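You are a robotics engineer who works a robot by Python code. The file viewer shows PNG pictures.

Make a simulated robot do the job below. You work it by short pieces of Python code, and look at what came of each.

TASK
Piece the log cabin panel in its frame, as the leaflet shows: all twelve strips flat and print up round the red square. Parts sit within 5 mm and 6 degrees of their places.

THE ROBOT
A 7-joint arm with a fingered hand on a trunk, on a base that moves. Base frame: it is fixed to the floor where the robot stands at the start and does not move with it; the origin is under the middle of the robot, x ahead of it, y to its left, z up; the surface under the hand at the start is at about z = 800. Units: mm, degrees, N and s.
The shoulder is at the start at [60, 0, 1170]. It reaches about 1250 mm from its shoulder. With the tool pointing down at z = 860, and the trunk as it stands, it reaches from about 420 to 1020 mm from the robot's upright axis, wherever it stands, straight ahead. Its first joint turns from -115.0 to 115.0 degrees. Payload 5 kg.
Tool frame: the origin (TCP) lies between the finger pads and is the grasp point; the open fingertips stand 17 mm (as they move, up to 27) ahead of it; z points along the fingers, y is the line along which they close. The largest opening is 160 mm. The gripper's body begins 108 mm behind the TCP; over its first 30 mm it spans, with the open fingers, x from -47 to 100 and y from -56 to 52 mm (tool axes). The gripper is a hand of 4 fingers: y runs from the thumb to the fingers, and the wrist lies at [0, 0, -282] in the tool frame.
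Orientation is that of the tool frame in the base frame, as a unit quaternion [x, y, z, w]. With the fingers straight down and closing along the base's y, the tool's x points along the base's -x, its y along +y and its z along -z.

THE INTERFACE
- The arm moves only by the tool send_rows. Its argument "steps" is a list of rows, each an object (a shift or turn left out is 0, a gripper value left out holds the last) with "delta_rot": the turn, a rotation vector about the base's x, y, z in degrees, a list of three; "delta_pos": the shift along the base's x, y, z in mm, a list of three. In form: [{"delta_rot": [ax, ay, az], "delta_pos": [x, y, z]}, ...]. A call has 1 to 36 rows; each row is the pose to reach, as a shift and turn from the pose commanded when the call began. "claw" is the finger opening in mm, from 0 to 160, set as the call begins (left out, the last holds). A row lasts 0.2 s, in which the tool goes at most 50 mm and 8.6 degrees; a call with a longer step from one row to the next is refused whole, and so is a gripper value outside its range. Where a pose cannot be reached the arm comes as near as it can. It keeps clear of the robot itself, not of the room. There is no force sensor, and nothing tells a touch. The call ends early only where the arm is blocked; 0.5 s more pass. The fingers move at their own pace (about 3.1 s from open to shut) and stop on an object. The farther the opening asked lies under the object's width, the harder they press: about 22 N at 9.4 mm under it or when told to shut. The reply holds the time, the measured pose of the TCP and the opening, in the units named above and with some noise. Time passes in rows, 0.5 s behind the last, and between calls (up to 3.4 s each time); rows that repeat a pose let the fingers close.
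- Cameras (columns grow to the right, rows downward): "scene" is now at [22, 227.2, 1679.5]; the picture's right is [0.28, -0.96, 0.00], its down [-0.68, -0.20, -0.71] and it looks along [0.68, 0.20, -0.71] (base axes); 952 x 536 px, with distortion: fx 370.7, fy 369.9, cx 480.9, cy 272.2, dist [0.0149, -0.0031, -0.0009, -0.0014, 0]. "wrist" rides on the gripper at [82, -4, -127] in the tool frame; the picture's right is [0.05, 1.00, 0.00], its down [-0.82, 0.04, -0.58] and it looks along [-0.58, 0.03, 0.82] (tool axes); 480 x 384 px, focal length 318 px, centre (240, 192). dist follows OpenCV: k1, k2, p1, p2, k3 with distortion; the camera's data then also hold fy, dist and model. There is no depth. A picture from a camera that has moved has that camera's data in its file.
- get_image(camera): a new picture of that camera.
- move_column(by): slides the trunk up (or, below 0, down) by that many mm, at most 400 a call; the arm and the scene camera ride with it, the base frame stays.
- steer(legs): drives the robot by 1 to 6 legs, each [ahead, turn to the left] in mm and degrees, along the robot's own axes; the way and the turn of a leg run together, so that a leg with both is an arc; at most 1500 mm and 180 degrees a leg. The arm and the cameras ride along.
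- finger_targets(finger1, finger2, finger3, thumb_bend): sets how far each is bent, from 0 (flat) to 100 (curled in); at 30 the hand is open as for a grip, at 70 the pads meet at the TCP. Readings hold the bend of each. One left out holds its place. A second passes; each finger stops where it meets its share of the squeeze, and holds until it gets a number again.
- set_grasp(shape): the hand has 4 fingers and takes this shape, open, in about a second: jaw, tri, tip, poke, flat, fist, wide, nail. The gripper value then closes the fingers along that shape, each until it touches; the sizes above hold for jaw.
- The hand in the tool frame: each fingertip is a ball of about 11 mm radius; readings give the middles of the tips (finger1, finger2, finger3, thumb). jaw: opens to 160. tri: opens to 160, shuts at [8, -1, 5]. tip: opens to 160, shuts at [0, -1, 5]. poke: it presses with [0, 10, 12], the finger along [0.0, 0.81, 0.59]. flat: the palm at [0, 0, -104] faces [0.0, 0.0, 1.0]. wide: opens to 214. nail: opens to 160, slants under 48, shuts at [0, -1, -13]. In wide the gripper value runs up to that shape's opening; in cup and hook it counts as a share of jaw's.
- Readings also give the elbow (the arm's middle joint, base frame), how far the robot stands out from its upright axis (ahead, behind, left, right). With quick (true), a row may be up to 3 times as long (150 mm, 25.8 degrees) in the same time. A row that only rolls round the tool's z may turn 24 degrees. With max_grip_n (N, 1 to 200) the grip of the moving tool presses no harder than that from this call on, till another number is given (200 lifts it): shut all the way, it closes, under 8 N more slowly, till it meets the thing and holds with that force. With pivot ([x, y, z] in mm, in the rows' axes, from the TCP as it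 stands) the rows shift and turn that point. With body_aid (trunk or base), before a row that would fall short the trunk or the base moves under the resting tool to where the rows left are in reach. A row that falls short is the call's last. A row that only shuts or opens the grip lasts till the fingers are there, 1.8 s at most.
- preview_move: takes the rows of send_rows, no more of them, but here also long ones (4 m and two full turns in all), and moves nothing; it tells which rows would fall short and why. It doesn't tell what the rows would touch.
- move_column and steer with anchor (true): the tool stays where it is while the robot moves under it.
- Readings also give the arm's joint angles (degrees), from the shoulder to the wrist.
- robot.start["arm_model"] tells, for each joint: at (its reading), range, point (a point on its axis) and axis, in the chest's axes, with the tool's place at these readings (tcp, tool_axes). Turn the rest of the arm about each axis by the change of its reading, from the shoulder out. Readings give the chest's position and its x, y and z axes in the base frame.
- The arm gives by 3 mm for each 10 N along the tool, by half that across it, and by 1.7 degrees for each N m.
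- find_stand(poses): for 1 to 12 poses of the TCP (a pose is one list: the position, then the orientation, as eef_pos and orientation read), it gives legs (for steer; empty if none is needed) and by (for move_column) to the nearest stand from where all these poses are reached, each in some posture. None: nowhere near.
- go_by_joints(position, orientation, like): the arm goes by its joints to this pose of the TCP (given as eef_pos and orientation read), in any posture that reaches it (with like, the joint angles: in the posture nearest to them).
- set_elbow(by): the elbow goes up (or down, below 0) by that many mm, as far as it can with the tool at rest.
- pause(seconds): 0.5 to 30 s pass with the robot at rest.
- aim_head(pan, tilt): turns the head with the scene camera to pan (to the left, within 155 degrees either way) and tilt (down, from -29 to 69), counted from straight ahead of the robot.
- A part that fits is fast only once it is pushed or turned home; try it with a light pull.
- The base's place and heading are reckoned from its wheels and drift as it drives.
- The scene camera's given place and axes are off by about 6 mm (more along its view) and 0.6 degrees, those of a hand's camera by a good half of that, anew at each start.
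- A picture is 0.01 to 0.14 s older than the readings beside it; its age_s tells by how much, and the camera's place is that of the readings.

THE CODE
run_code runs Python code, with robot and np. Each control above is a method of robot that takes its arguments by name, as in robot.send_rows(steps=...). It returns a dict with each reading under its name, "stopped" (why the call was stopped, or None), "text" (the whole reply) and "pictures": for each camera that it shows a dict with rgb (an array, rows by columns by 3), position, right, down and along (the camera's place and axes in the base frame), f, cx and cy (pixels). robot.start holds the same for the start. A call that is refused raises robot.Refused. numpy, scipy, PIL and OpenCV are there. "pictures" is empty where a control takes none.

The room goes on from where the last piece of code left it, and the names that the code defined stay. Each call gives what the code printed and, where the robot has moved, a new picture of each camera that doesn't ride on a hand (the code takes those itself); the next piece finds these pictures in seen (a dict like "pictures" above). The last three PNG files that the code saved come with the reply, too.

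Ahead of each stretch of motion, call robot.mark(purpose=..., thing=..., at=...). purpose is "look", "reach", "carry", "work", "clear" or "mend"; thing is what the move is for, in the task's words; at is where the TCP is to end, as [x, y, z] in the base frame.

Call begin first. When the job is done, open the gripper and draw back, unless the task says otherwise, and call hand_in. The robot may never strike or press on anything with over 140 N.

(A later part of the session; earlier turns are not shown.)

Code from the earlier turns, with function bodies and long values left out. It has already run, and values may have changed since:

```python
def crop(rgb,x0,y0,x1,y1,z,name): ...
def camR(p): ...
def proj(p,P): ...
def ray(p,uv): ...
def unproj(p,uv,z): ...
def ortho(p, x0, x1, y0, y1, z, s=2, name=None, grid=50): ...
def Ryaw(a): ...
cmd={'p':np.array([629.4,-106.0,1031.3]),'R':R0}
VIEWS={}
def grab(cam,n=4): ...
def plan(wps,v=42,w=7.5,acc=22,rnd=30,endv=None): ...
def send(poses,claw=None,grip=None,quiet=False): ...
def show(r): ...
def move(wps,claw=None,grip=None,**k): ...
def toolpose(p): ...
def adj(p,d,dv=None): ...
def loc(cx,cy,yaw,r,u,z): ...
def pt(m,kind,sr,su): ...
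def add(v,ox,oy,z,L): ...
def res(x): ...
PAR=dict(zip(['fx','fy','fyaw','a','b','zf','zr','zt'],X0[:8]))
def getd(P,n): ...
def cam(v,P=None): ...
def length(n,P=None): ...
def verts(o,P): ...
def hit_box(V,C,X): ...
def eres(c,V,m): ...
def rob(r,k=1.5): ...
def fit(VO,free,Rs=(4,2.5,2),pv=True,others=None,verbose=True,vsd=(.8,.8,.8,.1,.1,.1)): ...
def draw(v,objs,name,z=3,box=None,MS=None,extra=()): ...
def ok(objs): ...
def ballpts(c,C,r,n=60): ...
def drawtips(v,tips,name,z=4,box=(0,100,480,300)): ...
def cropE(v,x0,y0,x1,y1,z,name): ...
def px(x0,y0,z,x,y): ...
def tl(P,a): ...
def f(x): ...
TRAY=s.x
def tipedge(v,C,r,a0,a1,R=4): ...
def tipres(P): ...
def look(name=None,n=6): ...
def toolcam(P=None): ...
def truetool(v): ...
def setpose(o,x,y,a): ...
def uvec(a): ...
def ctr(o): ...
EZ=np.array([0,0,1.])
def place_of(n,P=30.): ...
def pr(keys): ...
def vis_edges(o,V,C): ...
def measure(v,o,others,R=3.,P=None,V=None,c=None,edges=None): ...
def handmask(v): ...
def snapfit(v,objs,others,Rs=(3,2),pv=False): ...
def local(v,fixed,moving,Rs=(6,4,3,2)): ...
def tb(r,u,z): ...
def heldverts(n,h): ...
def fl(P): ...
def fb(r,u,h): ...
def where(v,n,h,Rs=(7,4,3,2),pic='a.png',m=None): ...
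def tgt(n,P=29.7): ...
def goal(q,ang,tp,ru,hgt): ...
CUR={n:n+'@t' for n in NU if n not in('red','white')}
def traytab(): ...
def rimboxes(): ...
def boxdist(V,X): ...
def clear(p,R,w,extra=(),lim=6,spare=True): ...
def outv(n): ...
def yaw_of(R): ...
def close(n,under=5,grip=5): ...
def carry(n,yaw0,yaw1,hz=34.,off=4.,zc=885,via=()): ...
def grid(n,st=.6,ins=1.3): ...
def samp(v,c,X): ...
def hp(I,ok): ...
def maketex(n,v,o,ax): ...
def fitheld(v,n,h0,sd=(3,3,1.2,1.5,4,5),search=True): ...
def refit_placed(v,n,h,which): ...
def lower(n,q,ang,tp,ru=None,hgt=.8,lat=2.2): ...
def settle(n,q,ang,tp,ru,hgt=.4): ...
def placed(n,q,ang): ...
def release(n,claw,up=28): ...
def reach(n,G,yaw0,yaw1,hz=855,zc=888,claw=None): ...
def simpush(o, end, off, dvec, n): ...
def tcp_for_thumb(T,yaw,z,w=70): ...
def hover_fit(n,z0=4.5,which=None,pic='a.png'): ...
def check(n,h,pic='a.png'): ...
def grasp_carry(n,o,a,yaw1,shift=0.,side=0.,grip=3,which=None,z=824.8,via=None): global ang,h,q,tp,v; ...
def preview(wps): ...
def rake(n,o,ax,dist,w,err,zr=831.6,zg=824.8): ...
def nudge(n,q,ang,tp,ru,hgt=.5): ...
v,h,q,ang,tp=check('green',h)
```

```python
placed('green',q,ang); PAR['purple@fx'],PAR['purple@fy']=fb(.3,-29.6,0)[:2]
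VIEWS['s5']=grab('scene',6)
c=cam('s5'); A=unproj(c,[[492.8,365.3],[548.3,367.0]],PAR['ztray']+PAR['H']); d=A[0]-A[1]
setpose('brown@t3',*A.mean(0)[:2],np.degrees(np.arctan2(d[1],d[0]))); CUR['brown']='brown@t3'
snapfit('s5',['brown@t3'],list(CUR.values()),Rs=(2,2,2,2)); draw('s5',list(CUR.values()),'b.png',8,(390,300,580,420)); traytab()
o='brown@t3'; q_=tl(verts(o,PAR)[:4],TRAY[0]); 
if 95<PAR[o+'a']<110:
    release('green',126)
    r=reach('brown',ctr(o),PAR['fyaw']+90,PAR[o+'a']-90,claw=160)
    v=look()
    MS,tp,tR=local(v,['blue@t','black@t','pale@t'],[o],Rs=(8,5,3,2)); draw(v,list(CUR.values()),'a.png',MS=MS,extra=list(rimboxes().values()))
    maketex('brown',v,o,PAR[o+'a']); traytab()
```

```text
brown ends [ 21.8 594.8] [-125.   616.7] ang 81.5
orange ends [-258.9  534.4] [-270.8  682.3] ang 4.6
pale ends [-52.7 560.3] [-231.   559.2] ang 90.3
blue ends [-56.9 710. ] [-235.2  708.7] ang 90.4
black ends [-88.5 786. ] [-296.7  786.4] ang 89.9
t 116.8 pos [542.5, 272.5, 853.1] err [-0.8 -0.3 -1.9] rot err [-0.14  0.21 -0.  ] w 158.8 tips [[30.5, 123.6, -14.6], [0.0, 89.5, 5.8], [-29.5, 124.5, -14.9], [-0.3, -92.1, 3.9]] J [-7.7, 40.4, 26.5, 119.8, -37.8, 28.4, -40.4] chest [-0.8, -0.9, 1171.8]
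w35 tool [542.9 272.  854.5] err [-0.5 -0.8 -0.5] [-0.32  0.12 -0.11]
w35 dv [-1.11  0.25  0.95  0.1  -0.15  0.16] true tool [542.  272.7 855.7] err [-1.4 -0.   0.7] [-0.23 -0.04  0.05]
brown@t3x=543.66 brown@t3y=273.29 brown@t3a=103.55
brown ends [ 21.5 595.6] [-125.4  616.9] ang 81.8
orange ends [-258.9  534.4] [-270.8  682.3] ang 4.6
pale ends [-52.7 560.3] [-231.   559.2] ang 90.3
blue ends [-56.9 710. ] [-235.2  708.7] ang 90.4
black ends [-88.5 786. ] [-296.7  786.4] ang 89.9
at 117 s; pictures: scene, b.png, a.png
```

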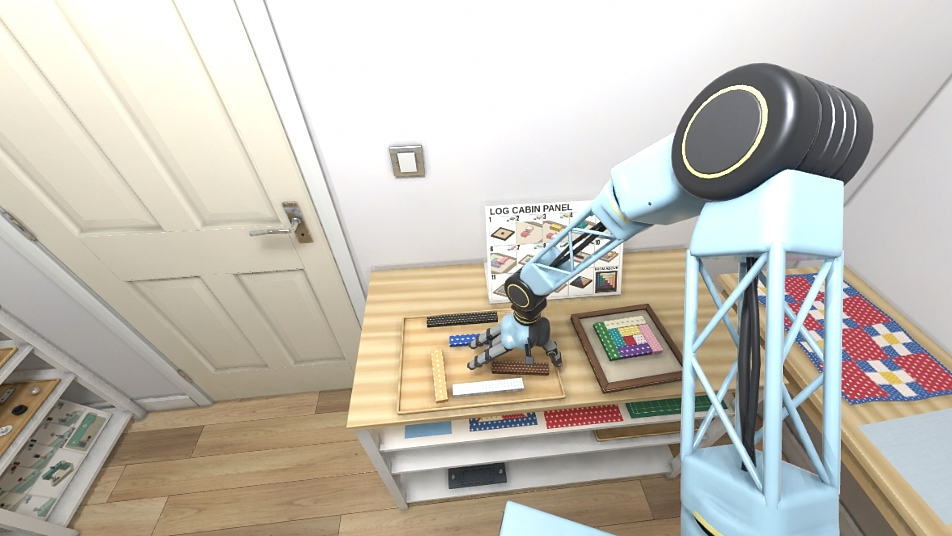

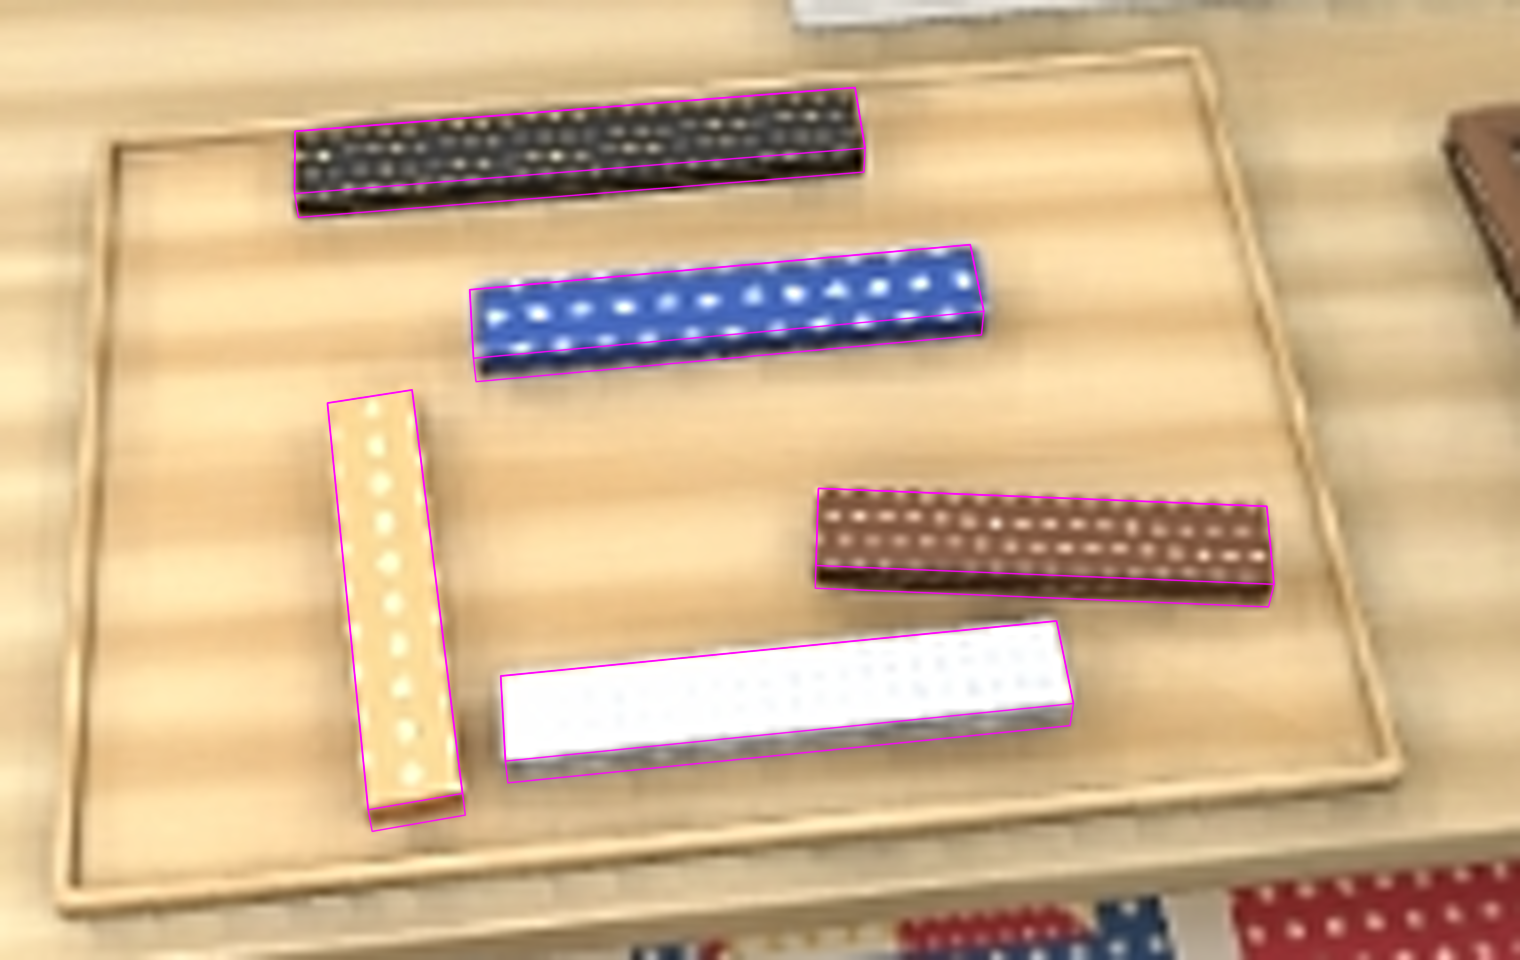

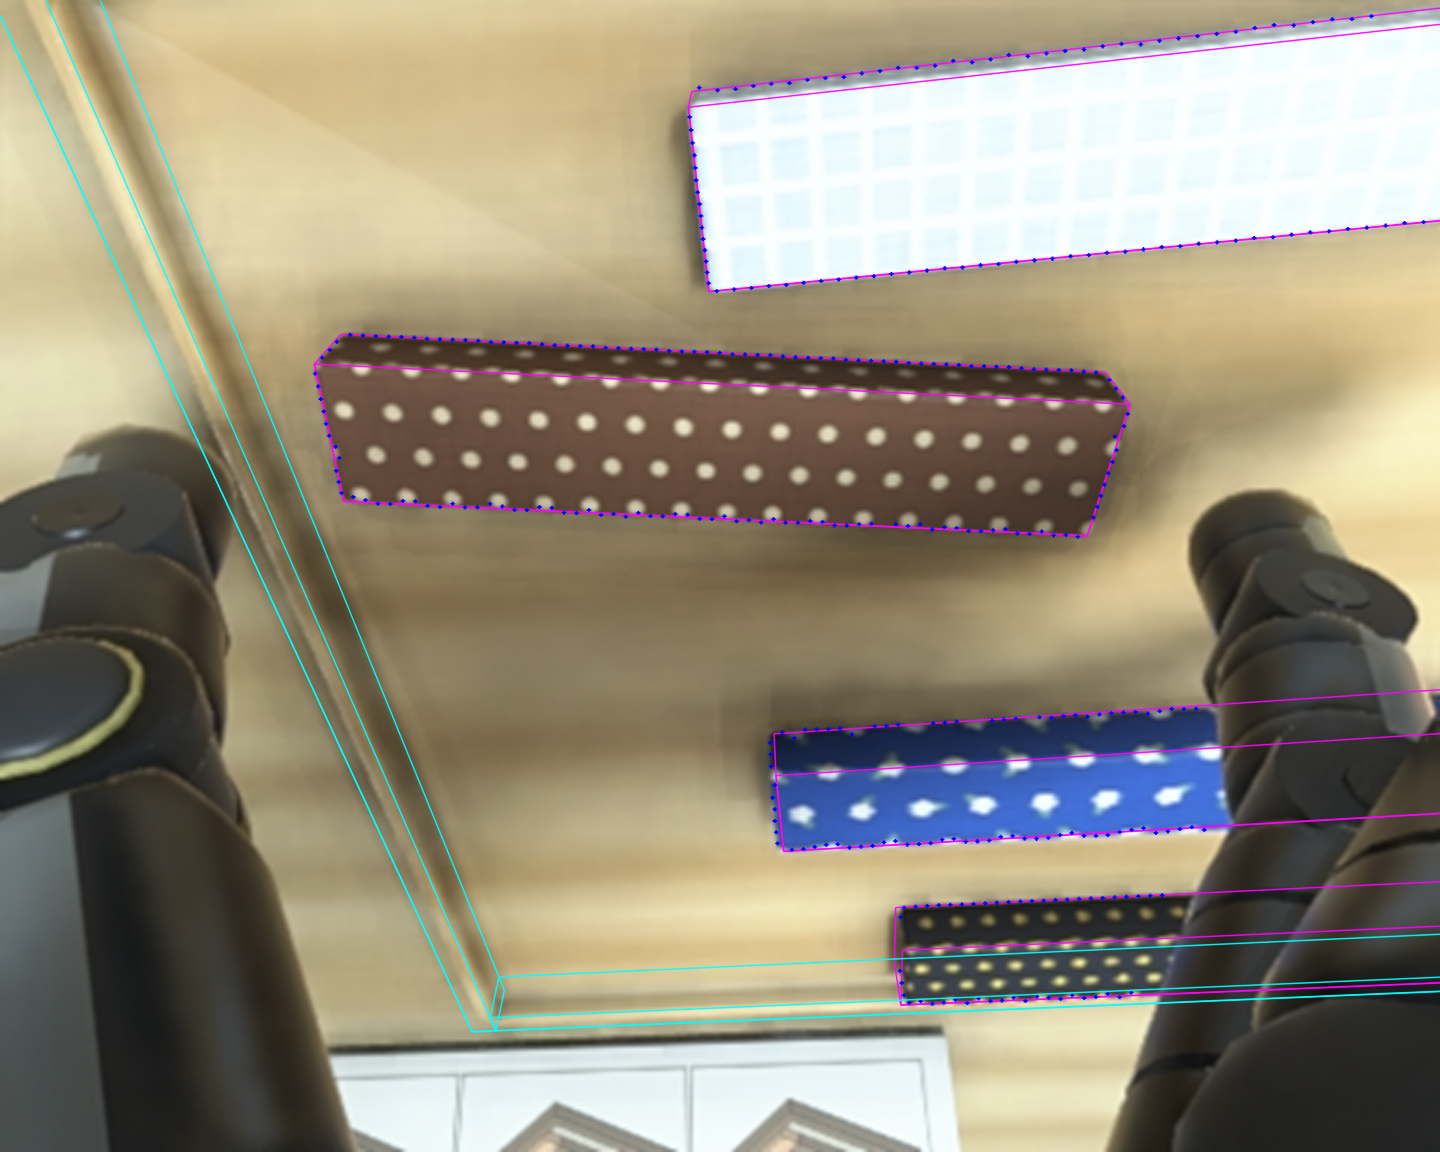

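```python
o='brown@t3'
r=rake('brown',o,PAR[o+'a'],11,159,(tp-cmd['p'])*[.6,.6,0],zr=831.8,zg=824.8)
v=look(); MS,tp,tR=local(v,['blue@t','black@t','pale@t'],[o+'r'],Rs=(7,4,2)); draw(v,list(CUR.values()),'a.png',MS=MS)
print(tR.inv().apply(verts(o+'r',PAR)[:4]-tp).round(1))
```

```text
t 118.6 pos [542.5, 284.1, 824.2] err [ 0.6  0.1 -0.6] rot err [ 0.1   0.13 -0.11] w 158.8 tips [[30.5, 123.6, -14.6], [0.0, 89.5, 5.8], [-29.5, 124.5, -14.9], [-0.3, -93.2, 4.1]] J [-10.5, 43.3, 24.1, 118.8, -39.6, 25.9, -38.3] chest [-0.7, -0.6, 1171.8]
w36 tool [544.  283.4 824.9] err [ 2.1 -0.6  0.1] [-0.02  0.12 -0.01]
w36 dv [-2.31 -0.03  1.81  0.05 -0.04  0.2 ] true tool [541.7 283.8 826.8] err [-0.2 -0.2  2. ] [0.02 0.08 0.19]
brown@t3rx=542.16 brown@t3ry=281.83 brown@t3ra=103.81
[[ 14.3 -76.3   6.5]
 [-14.6 -76.2   6.4]
 [-14.4  72.2   6.5]
 [ 14.5  72.2   6.6]]
at 119 s; pictures: scene, a.png
```

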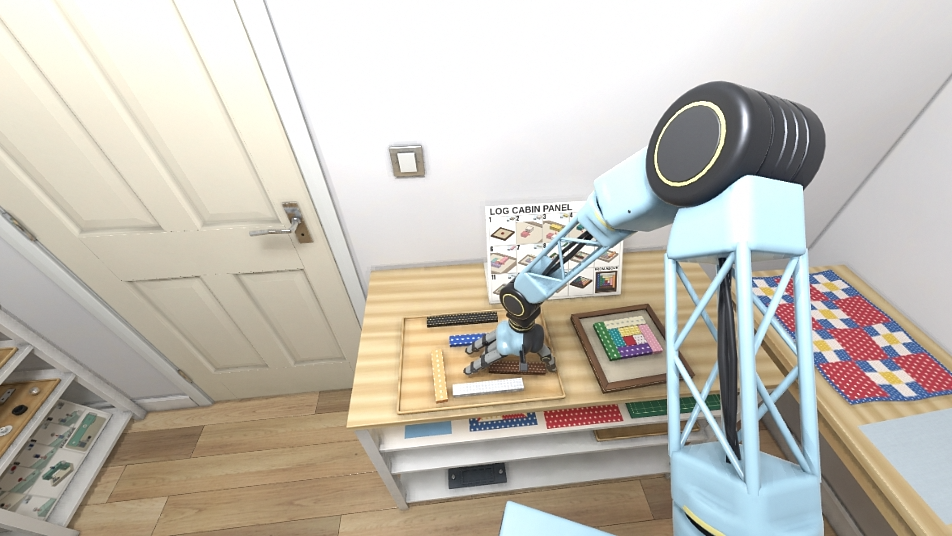

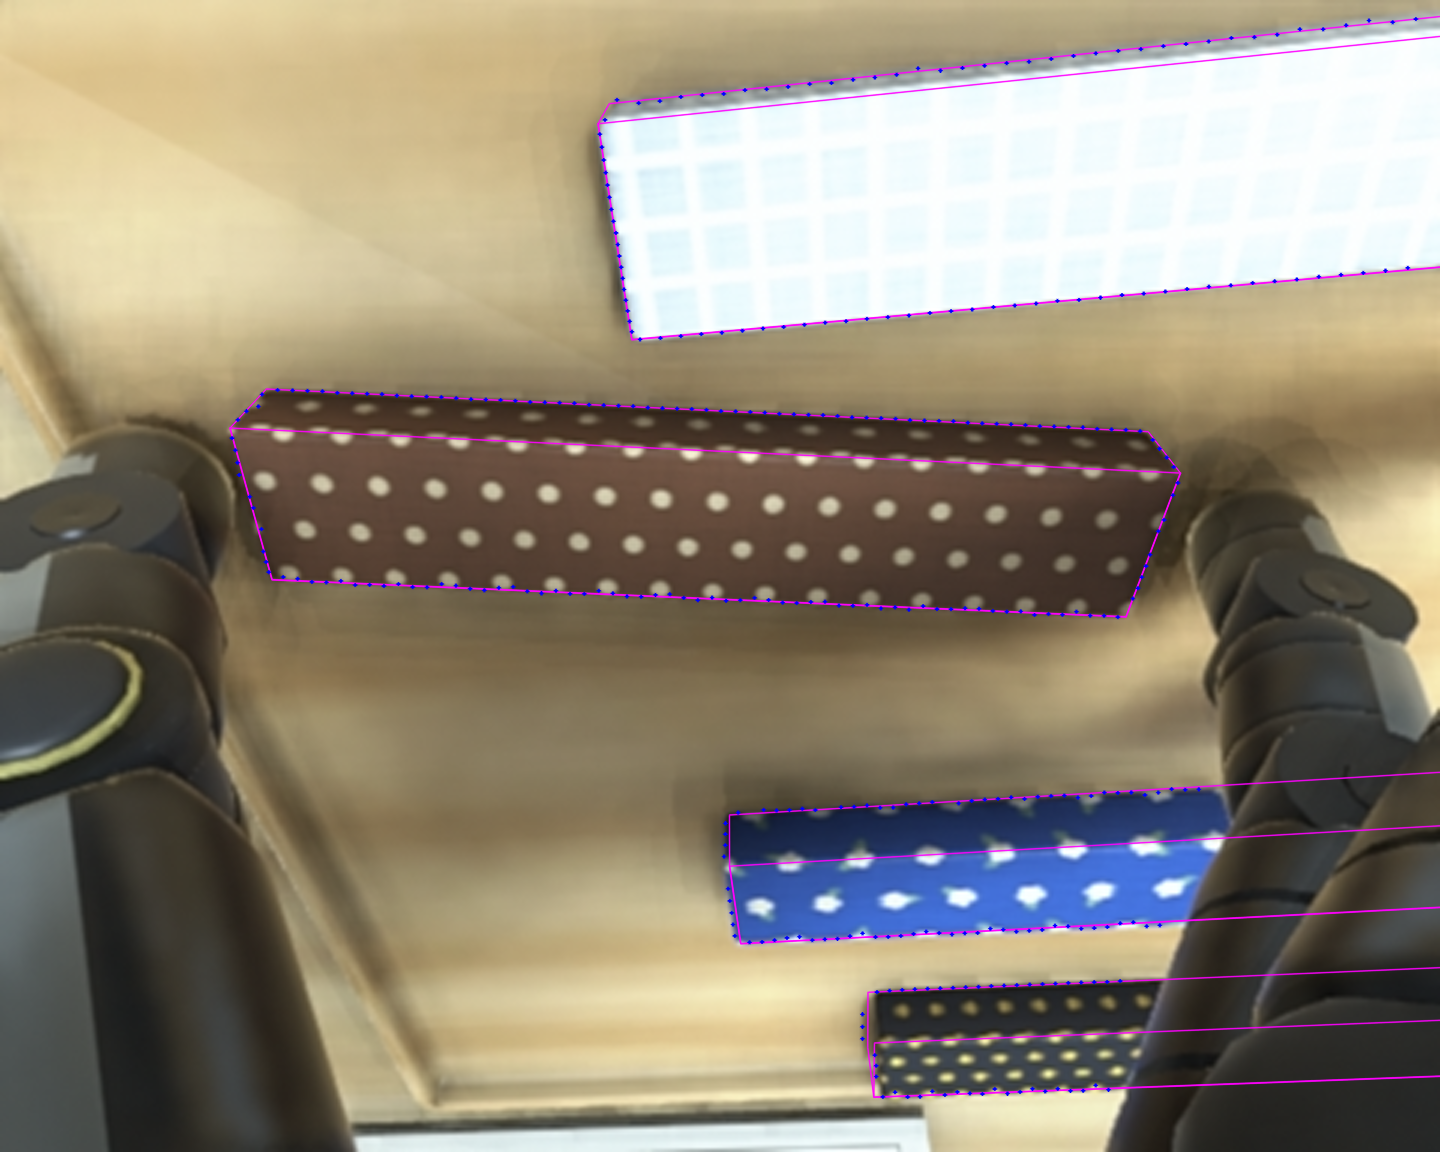

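```python
o='brown@t3r'; maketex('brown',v,o,PAR[o+'a'])
def close(n,under=5,grip=5,dz=0):
    P=cmd['p']+EZ*dz
    r=send(([(P,cmd['R'])] if dz else [])+[(P,cmd['R'])],claw=length(n)-under,grip=grip)
    return (length(n)-6<r['gripper_width']<length(n)+3) and abs(r['eef_pos'][2]-cmd['p'][2])<3
if close('brown',under=7.5,grip=3.5,dz=-1):
    del CUR['brown']; carry('brown',PAR[o+'a']-90,PAR['fyaw']); v,h,q,ang,tp=hover_fit('brown',z0=5.3,which=['green@f','cream@f','pink@f'])
```

```text
t 119.5 pos [543.4, 284.9, 822.7] err [ 1.5  0.9 -1.1] rot err [ 0.1   0.13 -0.11] w 146.8 tips [[29.8, 122.3, -13.4], [-0.3, 83.9, 6.1], [-30.1, 123.4, -14.5], [0.1, -86.3, 4.3]] J [-10.6, 43.5, 23.9, 118.8, -39.8, 25.7, -38.2] chest [-0.8, -0.7, 1171.8]
t 122.4 pos [643.5, -27.5, 852.9] err [ 0.7 -0.   0.7] rot err [ 0.06  0.25 -0.28] w 148.3 tips [[29.1, 108.1, -2.0], [-0.3, 83.9, 6.1], [-29.5, 107.7, -1.5], [-0.3, -84.9, 3.8]] J [28.3, 43.7, 31.8, 115.5, -42.1, 32.7, -82.6] chest [-0.7, -0.9, 1171.7]
w37 tool [643.1 -28.7 852.9] err [ 0.3 -1.3  0.8] [-0.07  0.17 -0.28]
held [ 0.07  0.5   3.92  0.47 -0.21 -0.05] ncc 0.99 sd [0.16 0.07 0.23 0.36 0.6  0.23]
w37 dv [ 0.58 -0.29  0.8   0.21  0.06  0.06] err [ 0.7 -1.   1.6] | piece r,u [  0.74 -63.32] angle -0.17 bottom [17.8 17.8 17.1 17.2]
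   green@f [-58.31  14.74] 0.17
   cream@f [15.37 61.38] -0.26
   pink@f [60.1  -0.31] 0.47
w37 dv [ 0.28 -0.25  0.71  0.2  -0.04  0.01] err [ 0.6 -1.1  1.6] | piece r,u [  0.78 -63.35] angle -0.22 bottom [17.9 17.9 17.1 17.1]
at 122 s; pictures: scene, a.png
```

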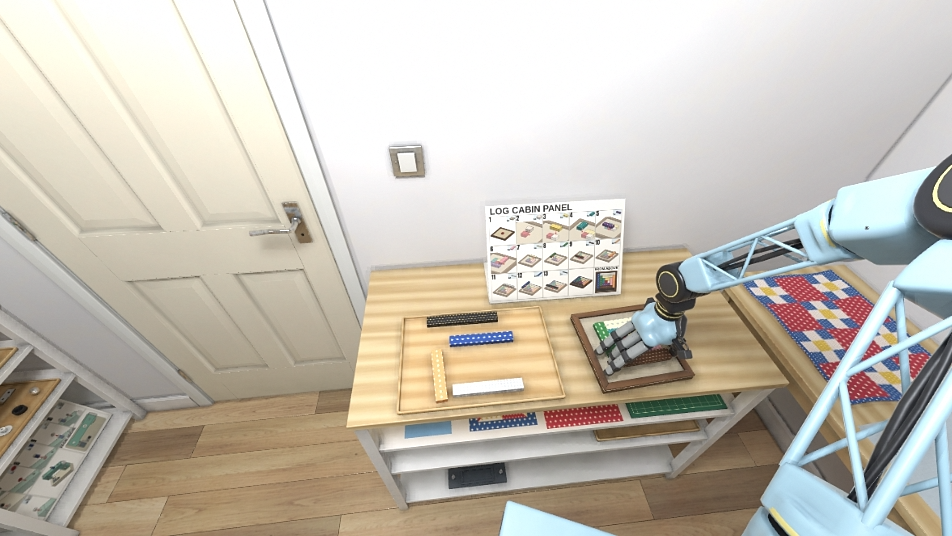

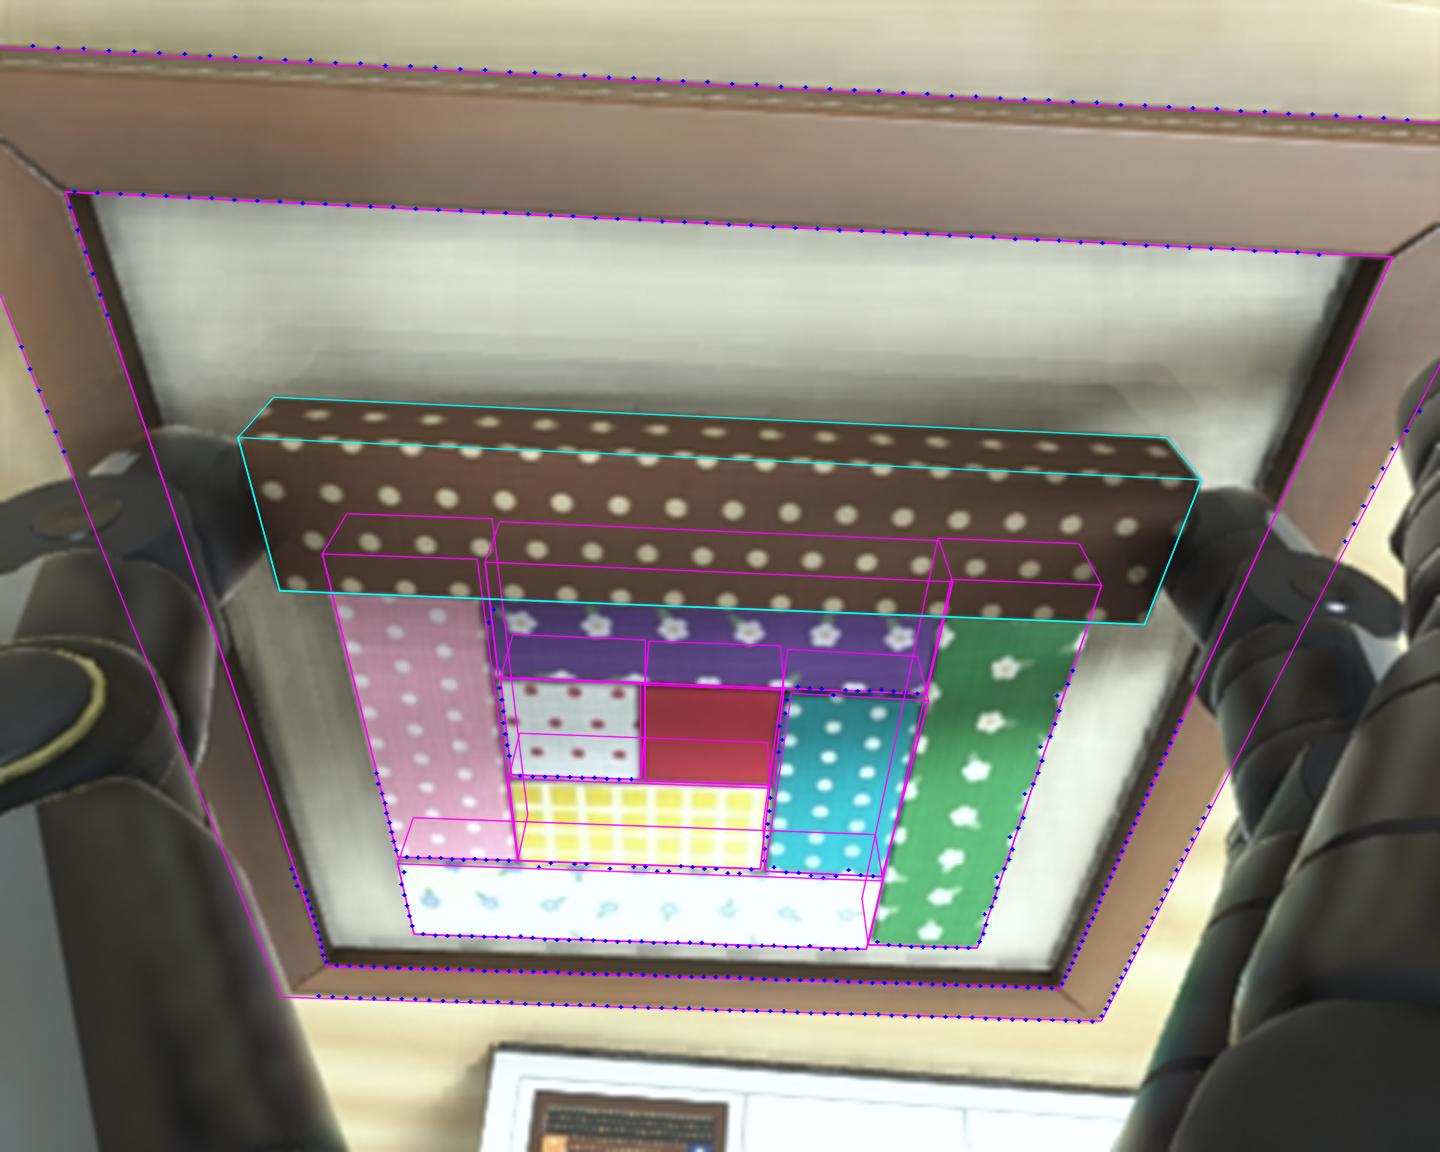

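```python
r=lower('brown',q,ang,tp,ru=(0.5,-58.4),hgt=.6,lat=4)
v,h,q,ang,tp=check('brown',h)
```

```text
t 123.4 pos [647.7, -25.6, 834.8] err [ 0.6 -0.6 -0.5] rot err [0.06 0.25 0.08] w 148.3 tips [[29.1, 108.1, -2.0], [-0.3, 83.9, 6.1], [-29.5, 107.7, -1.5], [-0.3, -84.9, 3.8]] J [26.8, 45.5, 30.4, 114.8, -43.4, 31.6, -81.8] chest [-0.7, -0.8, 1171.7]
w38 tool [647.9 -25.9 835.5] err [ 0.8 -0.8  0.2] [-0.01  0.13  0.01]
held [ 0.16  0.49  3.83  0.4  -0.03 -0.06] ncc 0.99 sd [0.14 0.07 0.2  0.28 0.58 0.19]
w38 dv [-1.11 -0.2   0.16  0.19  0.01  0.03] err [-0.4 -0.6  0.5] | piece r,u [ -0.42 -59.19] angle 0.32 bottom [-0.2 -0.2 -0.7 -0.7]
at 123 s; pictures: scene, a.png
```

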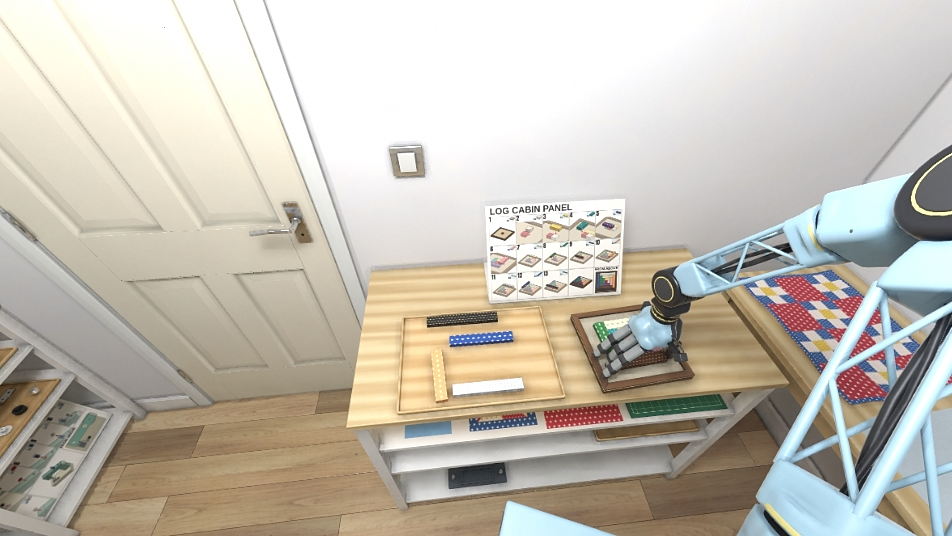

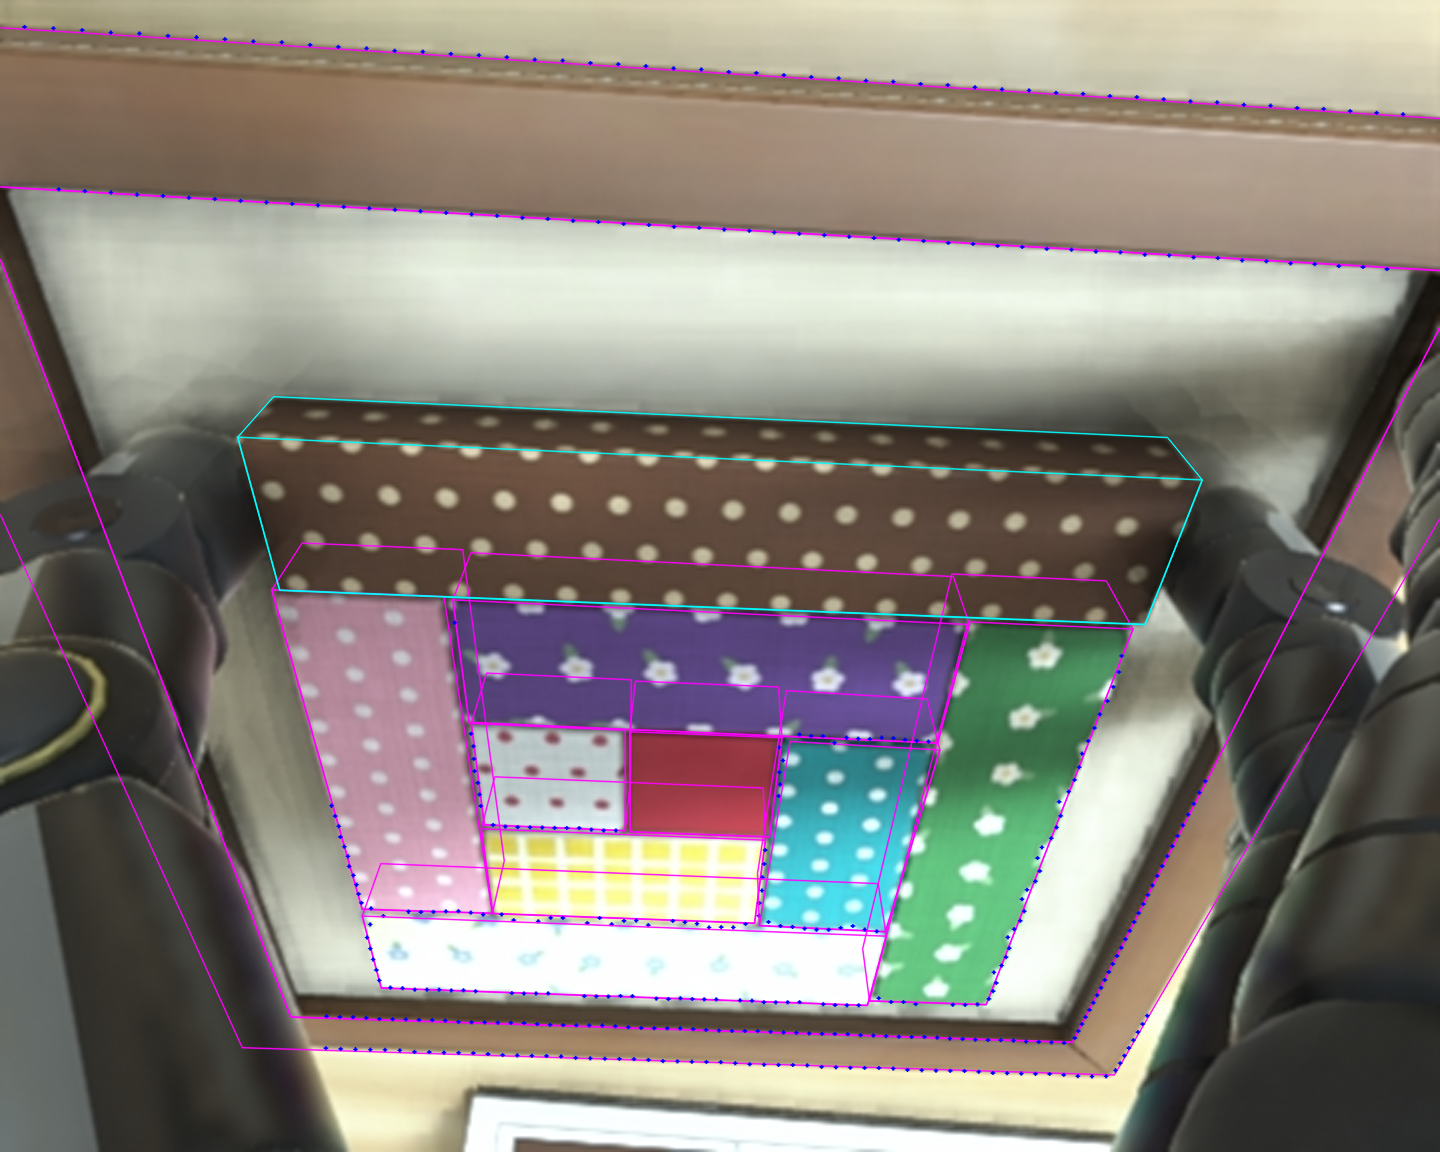

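```python
placed('brown',q,ang); release('brown',155)
o='orange@t'; r=reach('orange',ctr(o),PAR['fyaw'],PAR[o+'a']-90,claw=160)
v=look()
MS,tp,tR=local(v,['blue@t','pale@t'],[o],Rs=(6,4,3,2)); draw(v,list(CUR.values()),'a.png',MS=MS,extra=list(rimboxes().values()))
maketex('orange',v,o,PAR[o+'a']); traytab()
```

```text
t 129.0 pos [466.5, 471.7, 854.4] err [-0.1 -0.1 -0.6] rot err [-0.23  0.28  0.09] w 160.0 tips [[29.6, 121.6, -11.9], [-0.5, 91.1, 6.3], [-30.3, 121.9, -13.1], [-0.1, -93.6, 4.5]] J [-42.7, 41.6, 8.4, 109.5, -11.3, 30.0, 32.5] chest [-0.1, 1.7, 1169.4]
w39 tool [466.9 473.4 854.6] err [ 0.3  1.6 -0.4] [-0.27  0.09  0.16]
w39 dv [-1.16 -0.05  0.12 -0.13  0.13  0.09] true tool [465.5 473.1 854.8] err [-1.   1.4 -0.2] [-0.4   0.21  0.25]
orange@tx=466.67 orange@ty=473.75 orange@ta=26.29
orange ends [-260.9  535.2] [-272.5  683.2] ang 4.5
pale ends [-52.7 560.3] [-231.   559.2] ang 90.3
blue ends [-56.9 710. ] [-235.2  708.7] ang 90.4
black ends [-88.5 786. ] [-296.7  786.4] ang 89.9
at 129 s; pictures: scene, a.png
```

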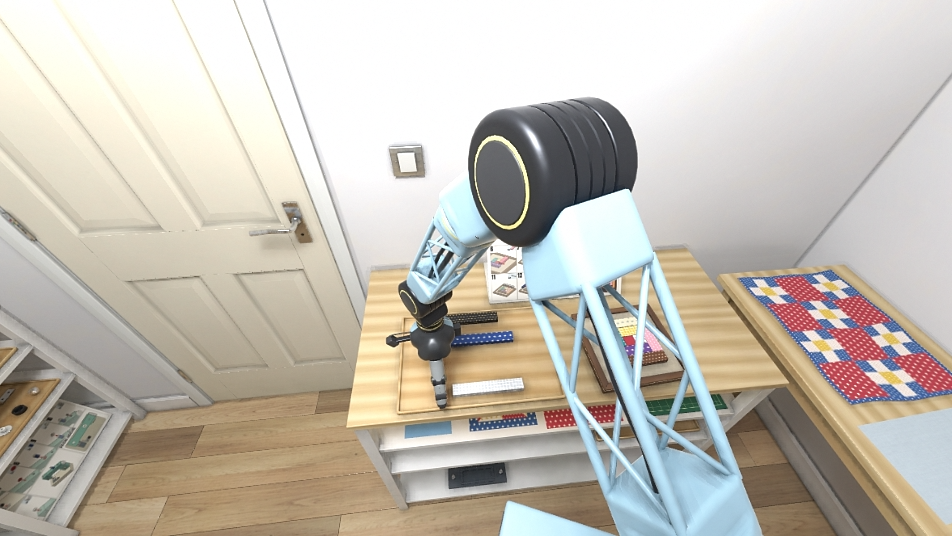

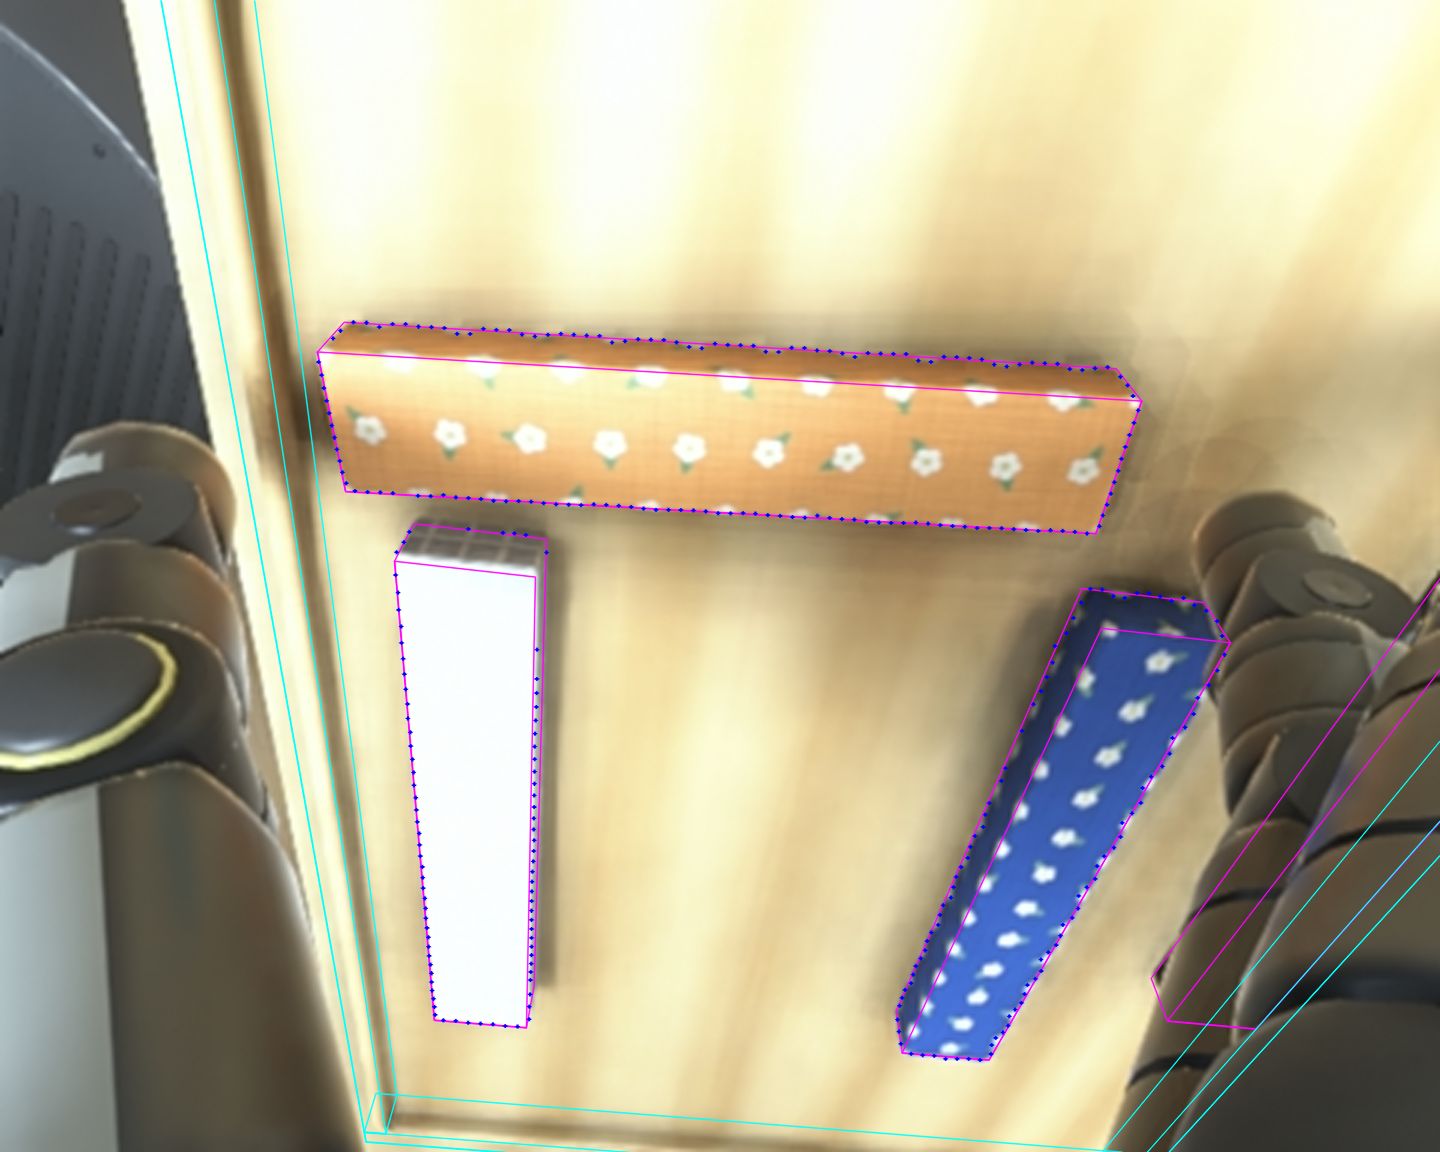

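```python
o='orange@t'
r=rake('orange',o,PAR[o+'a'],21,160,(tp-cmd['p'])*[.6,.6,0],zr=831.8,zg=824.6)
v=look(); MS,tp,tR=local(v,['blue@t','pale@t'],[o+'r'],Rs=(7,4,2)); draw(v,list(CUR.values()),'a.png',MS=MS)
print(tR.inv().apply(verts(o+'r',PAR)[:4]-tp).round(1))
```

```text
t 131.3 pos [485.1, 482.4, 825.0] err [-1.   0.2  0.4] rot err [-0.35  0.08  0.27] w 159.9 tips [[29.6, 121.6, -11.9], [-0.5, 91.1, 6.3], [-29.7, 123.2, -12.7], [-0.2, -92.0, 4.1]] J [-41.9, 45.6, 8.7, 106.0, -12.9, 29.6, 32.8] chest [-0.0, 0.5, 1169.3]
w40 tool [485.3 482.2 826. ] err [-0.9 -0.   1.4] [-0.28  0.16  0.26]
w40 dv [-0.7   0.15  0.69 -0.03  0.01  0.1 ] true tool [484.7 482.4 826.8] err [-1.4  0.2  2.2] [-0.31  0.17  0.36]
orange@trx=486.49 orange@try=482.74 orange@tra=26.27
[[ 14.4 -72.3   6.8]
 [-14.4 -72.5   6.9]
 [-15.4  75.9   6.1]
 [ 13.4  76.1   6. ]]
at 131 s; pictures: scene, a.png
```

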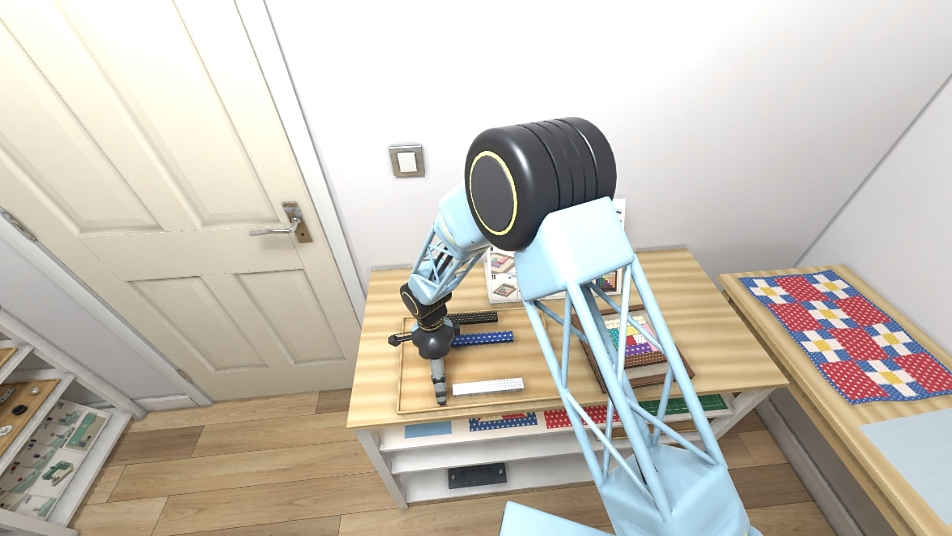

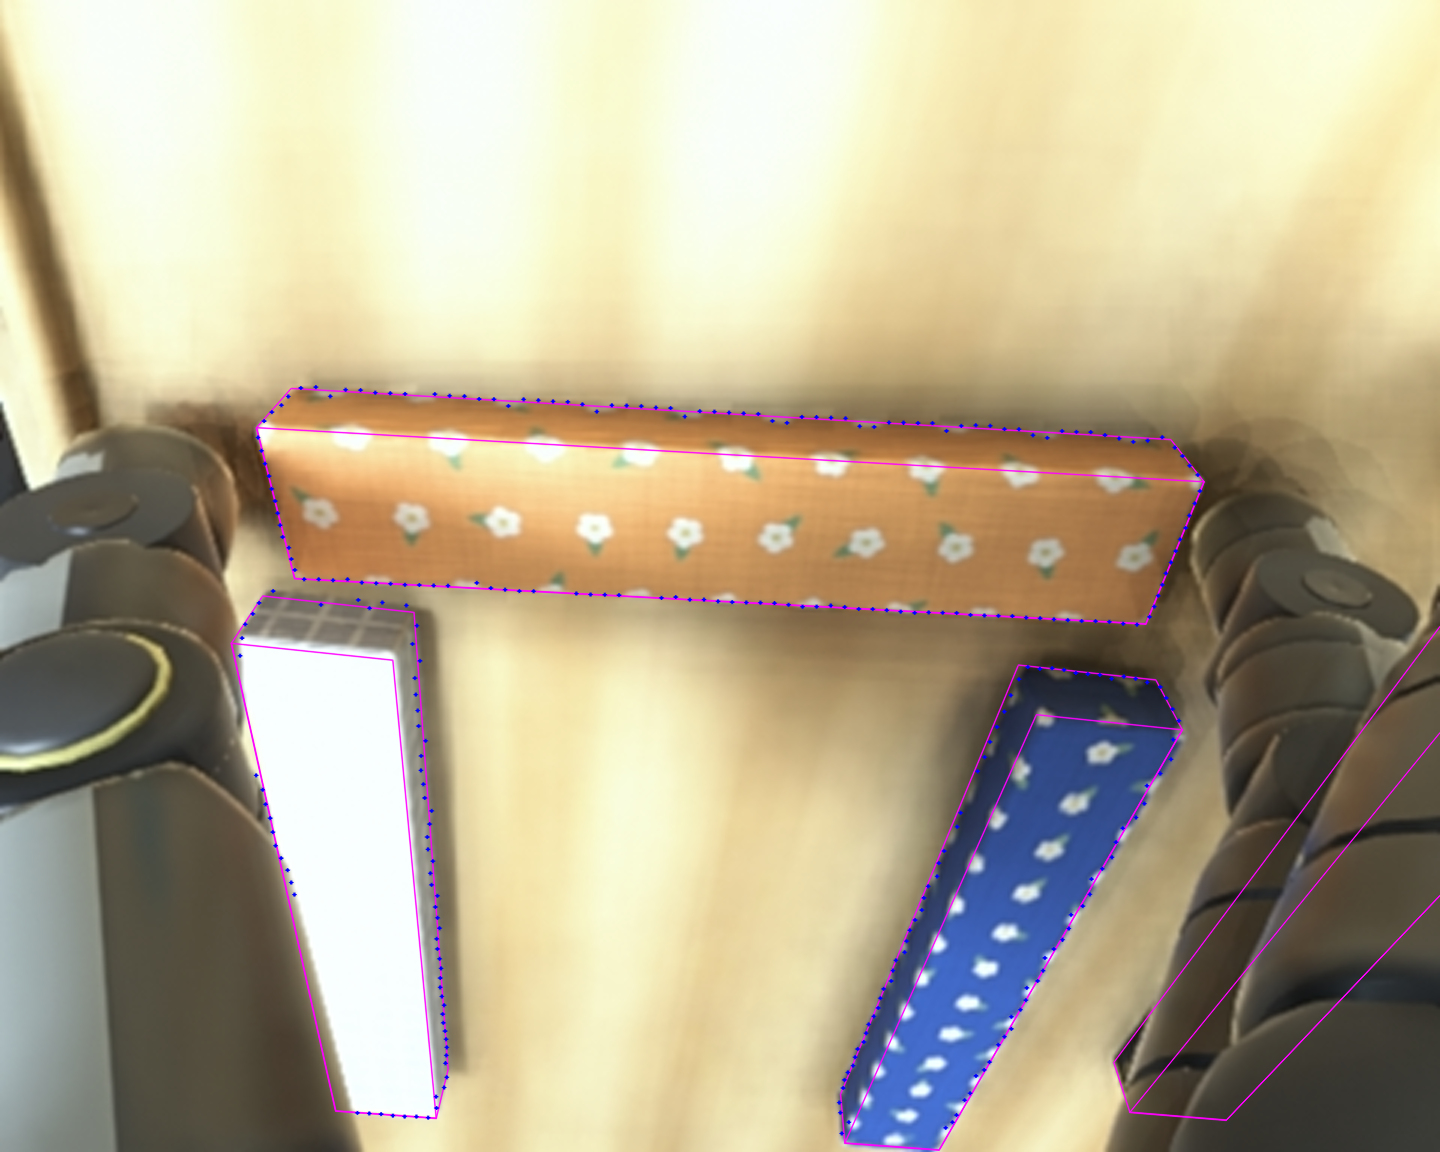

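```python
o='orange@tr'; maketex('orange',v,o,PAR[o+'a'])
if close('orange',under=7,grip=3.5,dz=-1.3):
    del CUR['orange']; carry('orange',PAR[o+'a']-90,PAR['fyaw']-90,hz=35); v,h,q,ang,tp=hover_fit('orange',z0=4.8,which=['brown@f','cream@f','pink@f'])
```

```text
t 132.2 pos [485.8, 482.7, 823.2] err [-0.3  0.5 -0.1] rot err [-0.35  0.08  0.27] w 148.0 tips [[30.6, 119.8, -11.1], [-0.1, 83.6, 5.8], [-30.9, 121.3, -12.2], [0.4, -86.9, 4.4]] J [-41.9, 45.8, 8.7, 106.0, -12.9, 29.4, 32.7] chest [-0.1, 0.5, 1169.3]
t 136.7 pos [739.9, -83.2, 853.0] err [-0.6  0.3 -0.2] rot err [-0.12 -0.19  0.05] w 146.4 tips [[29.4, 112.0, -4.3], [-0.7, 82.8, 5.9], [-30.0, 106.5, -1.7], [0.0, -85.9, 4.3]] J [16.1, 46.2, 12.4, 99.8, -15.6, 35.6, -20.7] chest [-0.1, 0.3, 1169.4]
w41 tool [740.3 -84.5 853.5] err [-0.2 -1.   0.4] [-0.12  0.01  0.24]
held [-0.38 -0.12  4.56 -0.42 -0.26  0.33] ncc 0.93 sd [0.16 0.1  0.22 0.3  0.7  0.2 ]
w41 dv [-1.97  0.54 -0.32  0.12 -0.34 -0.17] err [-1.6 -0.3  0.1] | piece r,u [93.1 -1.6] angle -0.26 bottom [15.5 15.3 17.1 17.3]
   brown@f [ 1.000e-02 -5.965e+01] 0.43
   cream@f [15.07 60.33] 0.12
   pink@f [59.88  0.09] 0.68
w41 dv [-1.7   0.66 -0.16  0.06 -0.19  0.05] err [-1.4 -0.1  0.2] | piece r,u [93.06 -1.36] angle -0.04 bottom [15.8 15.6 17.1 17.3]
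at 137 s; pictures: scene, a.png
```

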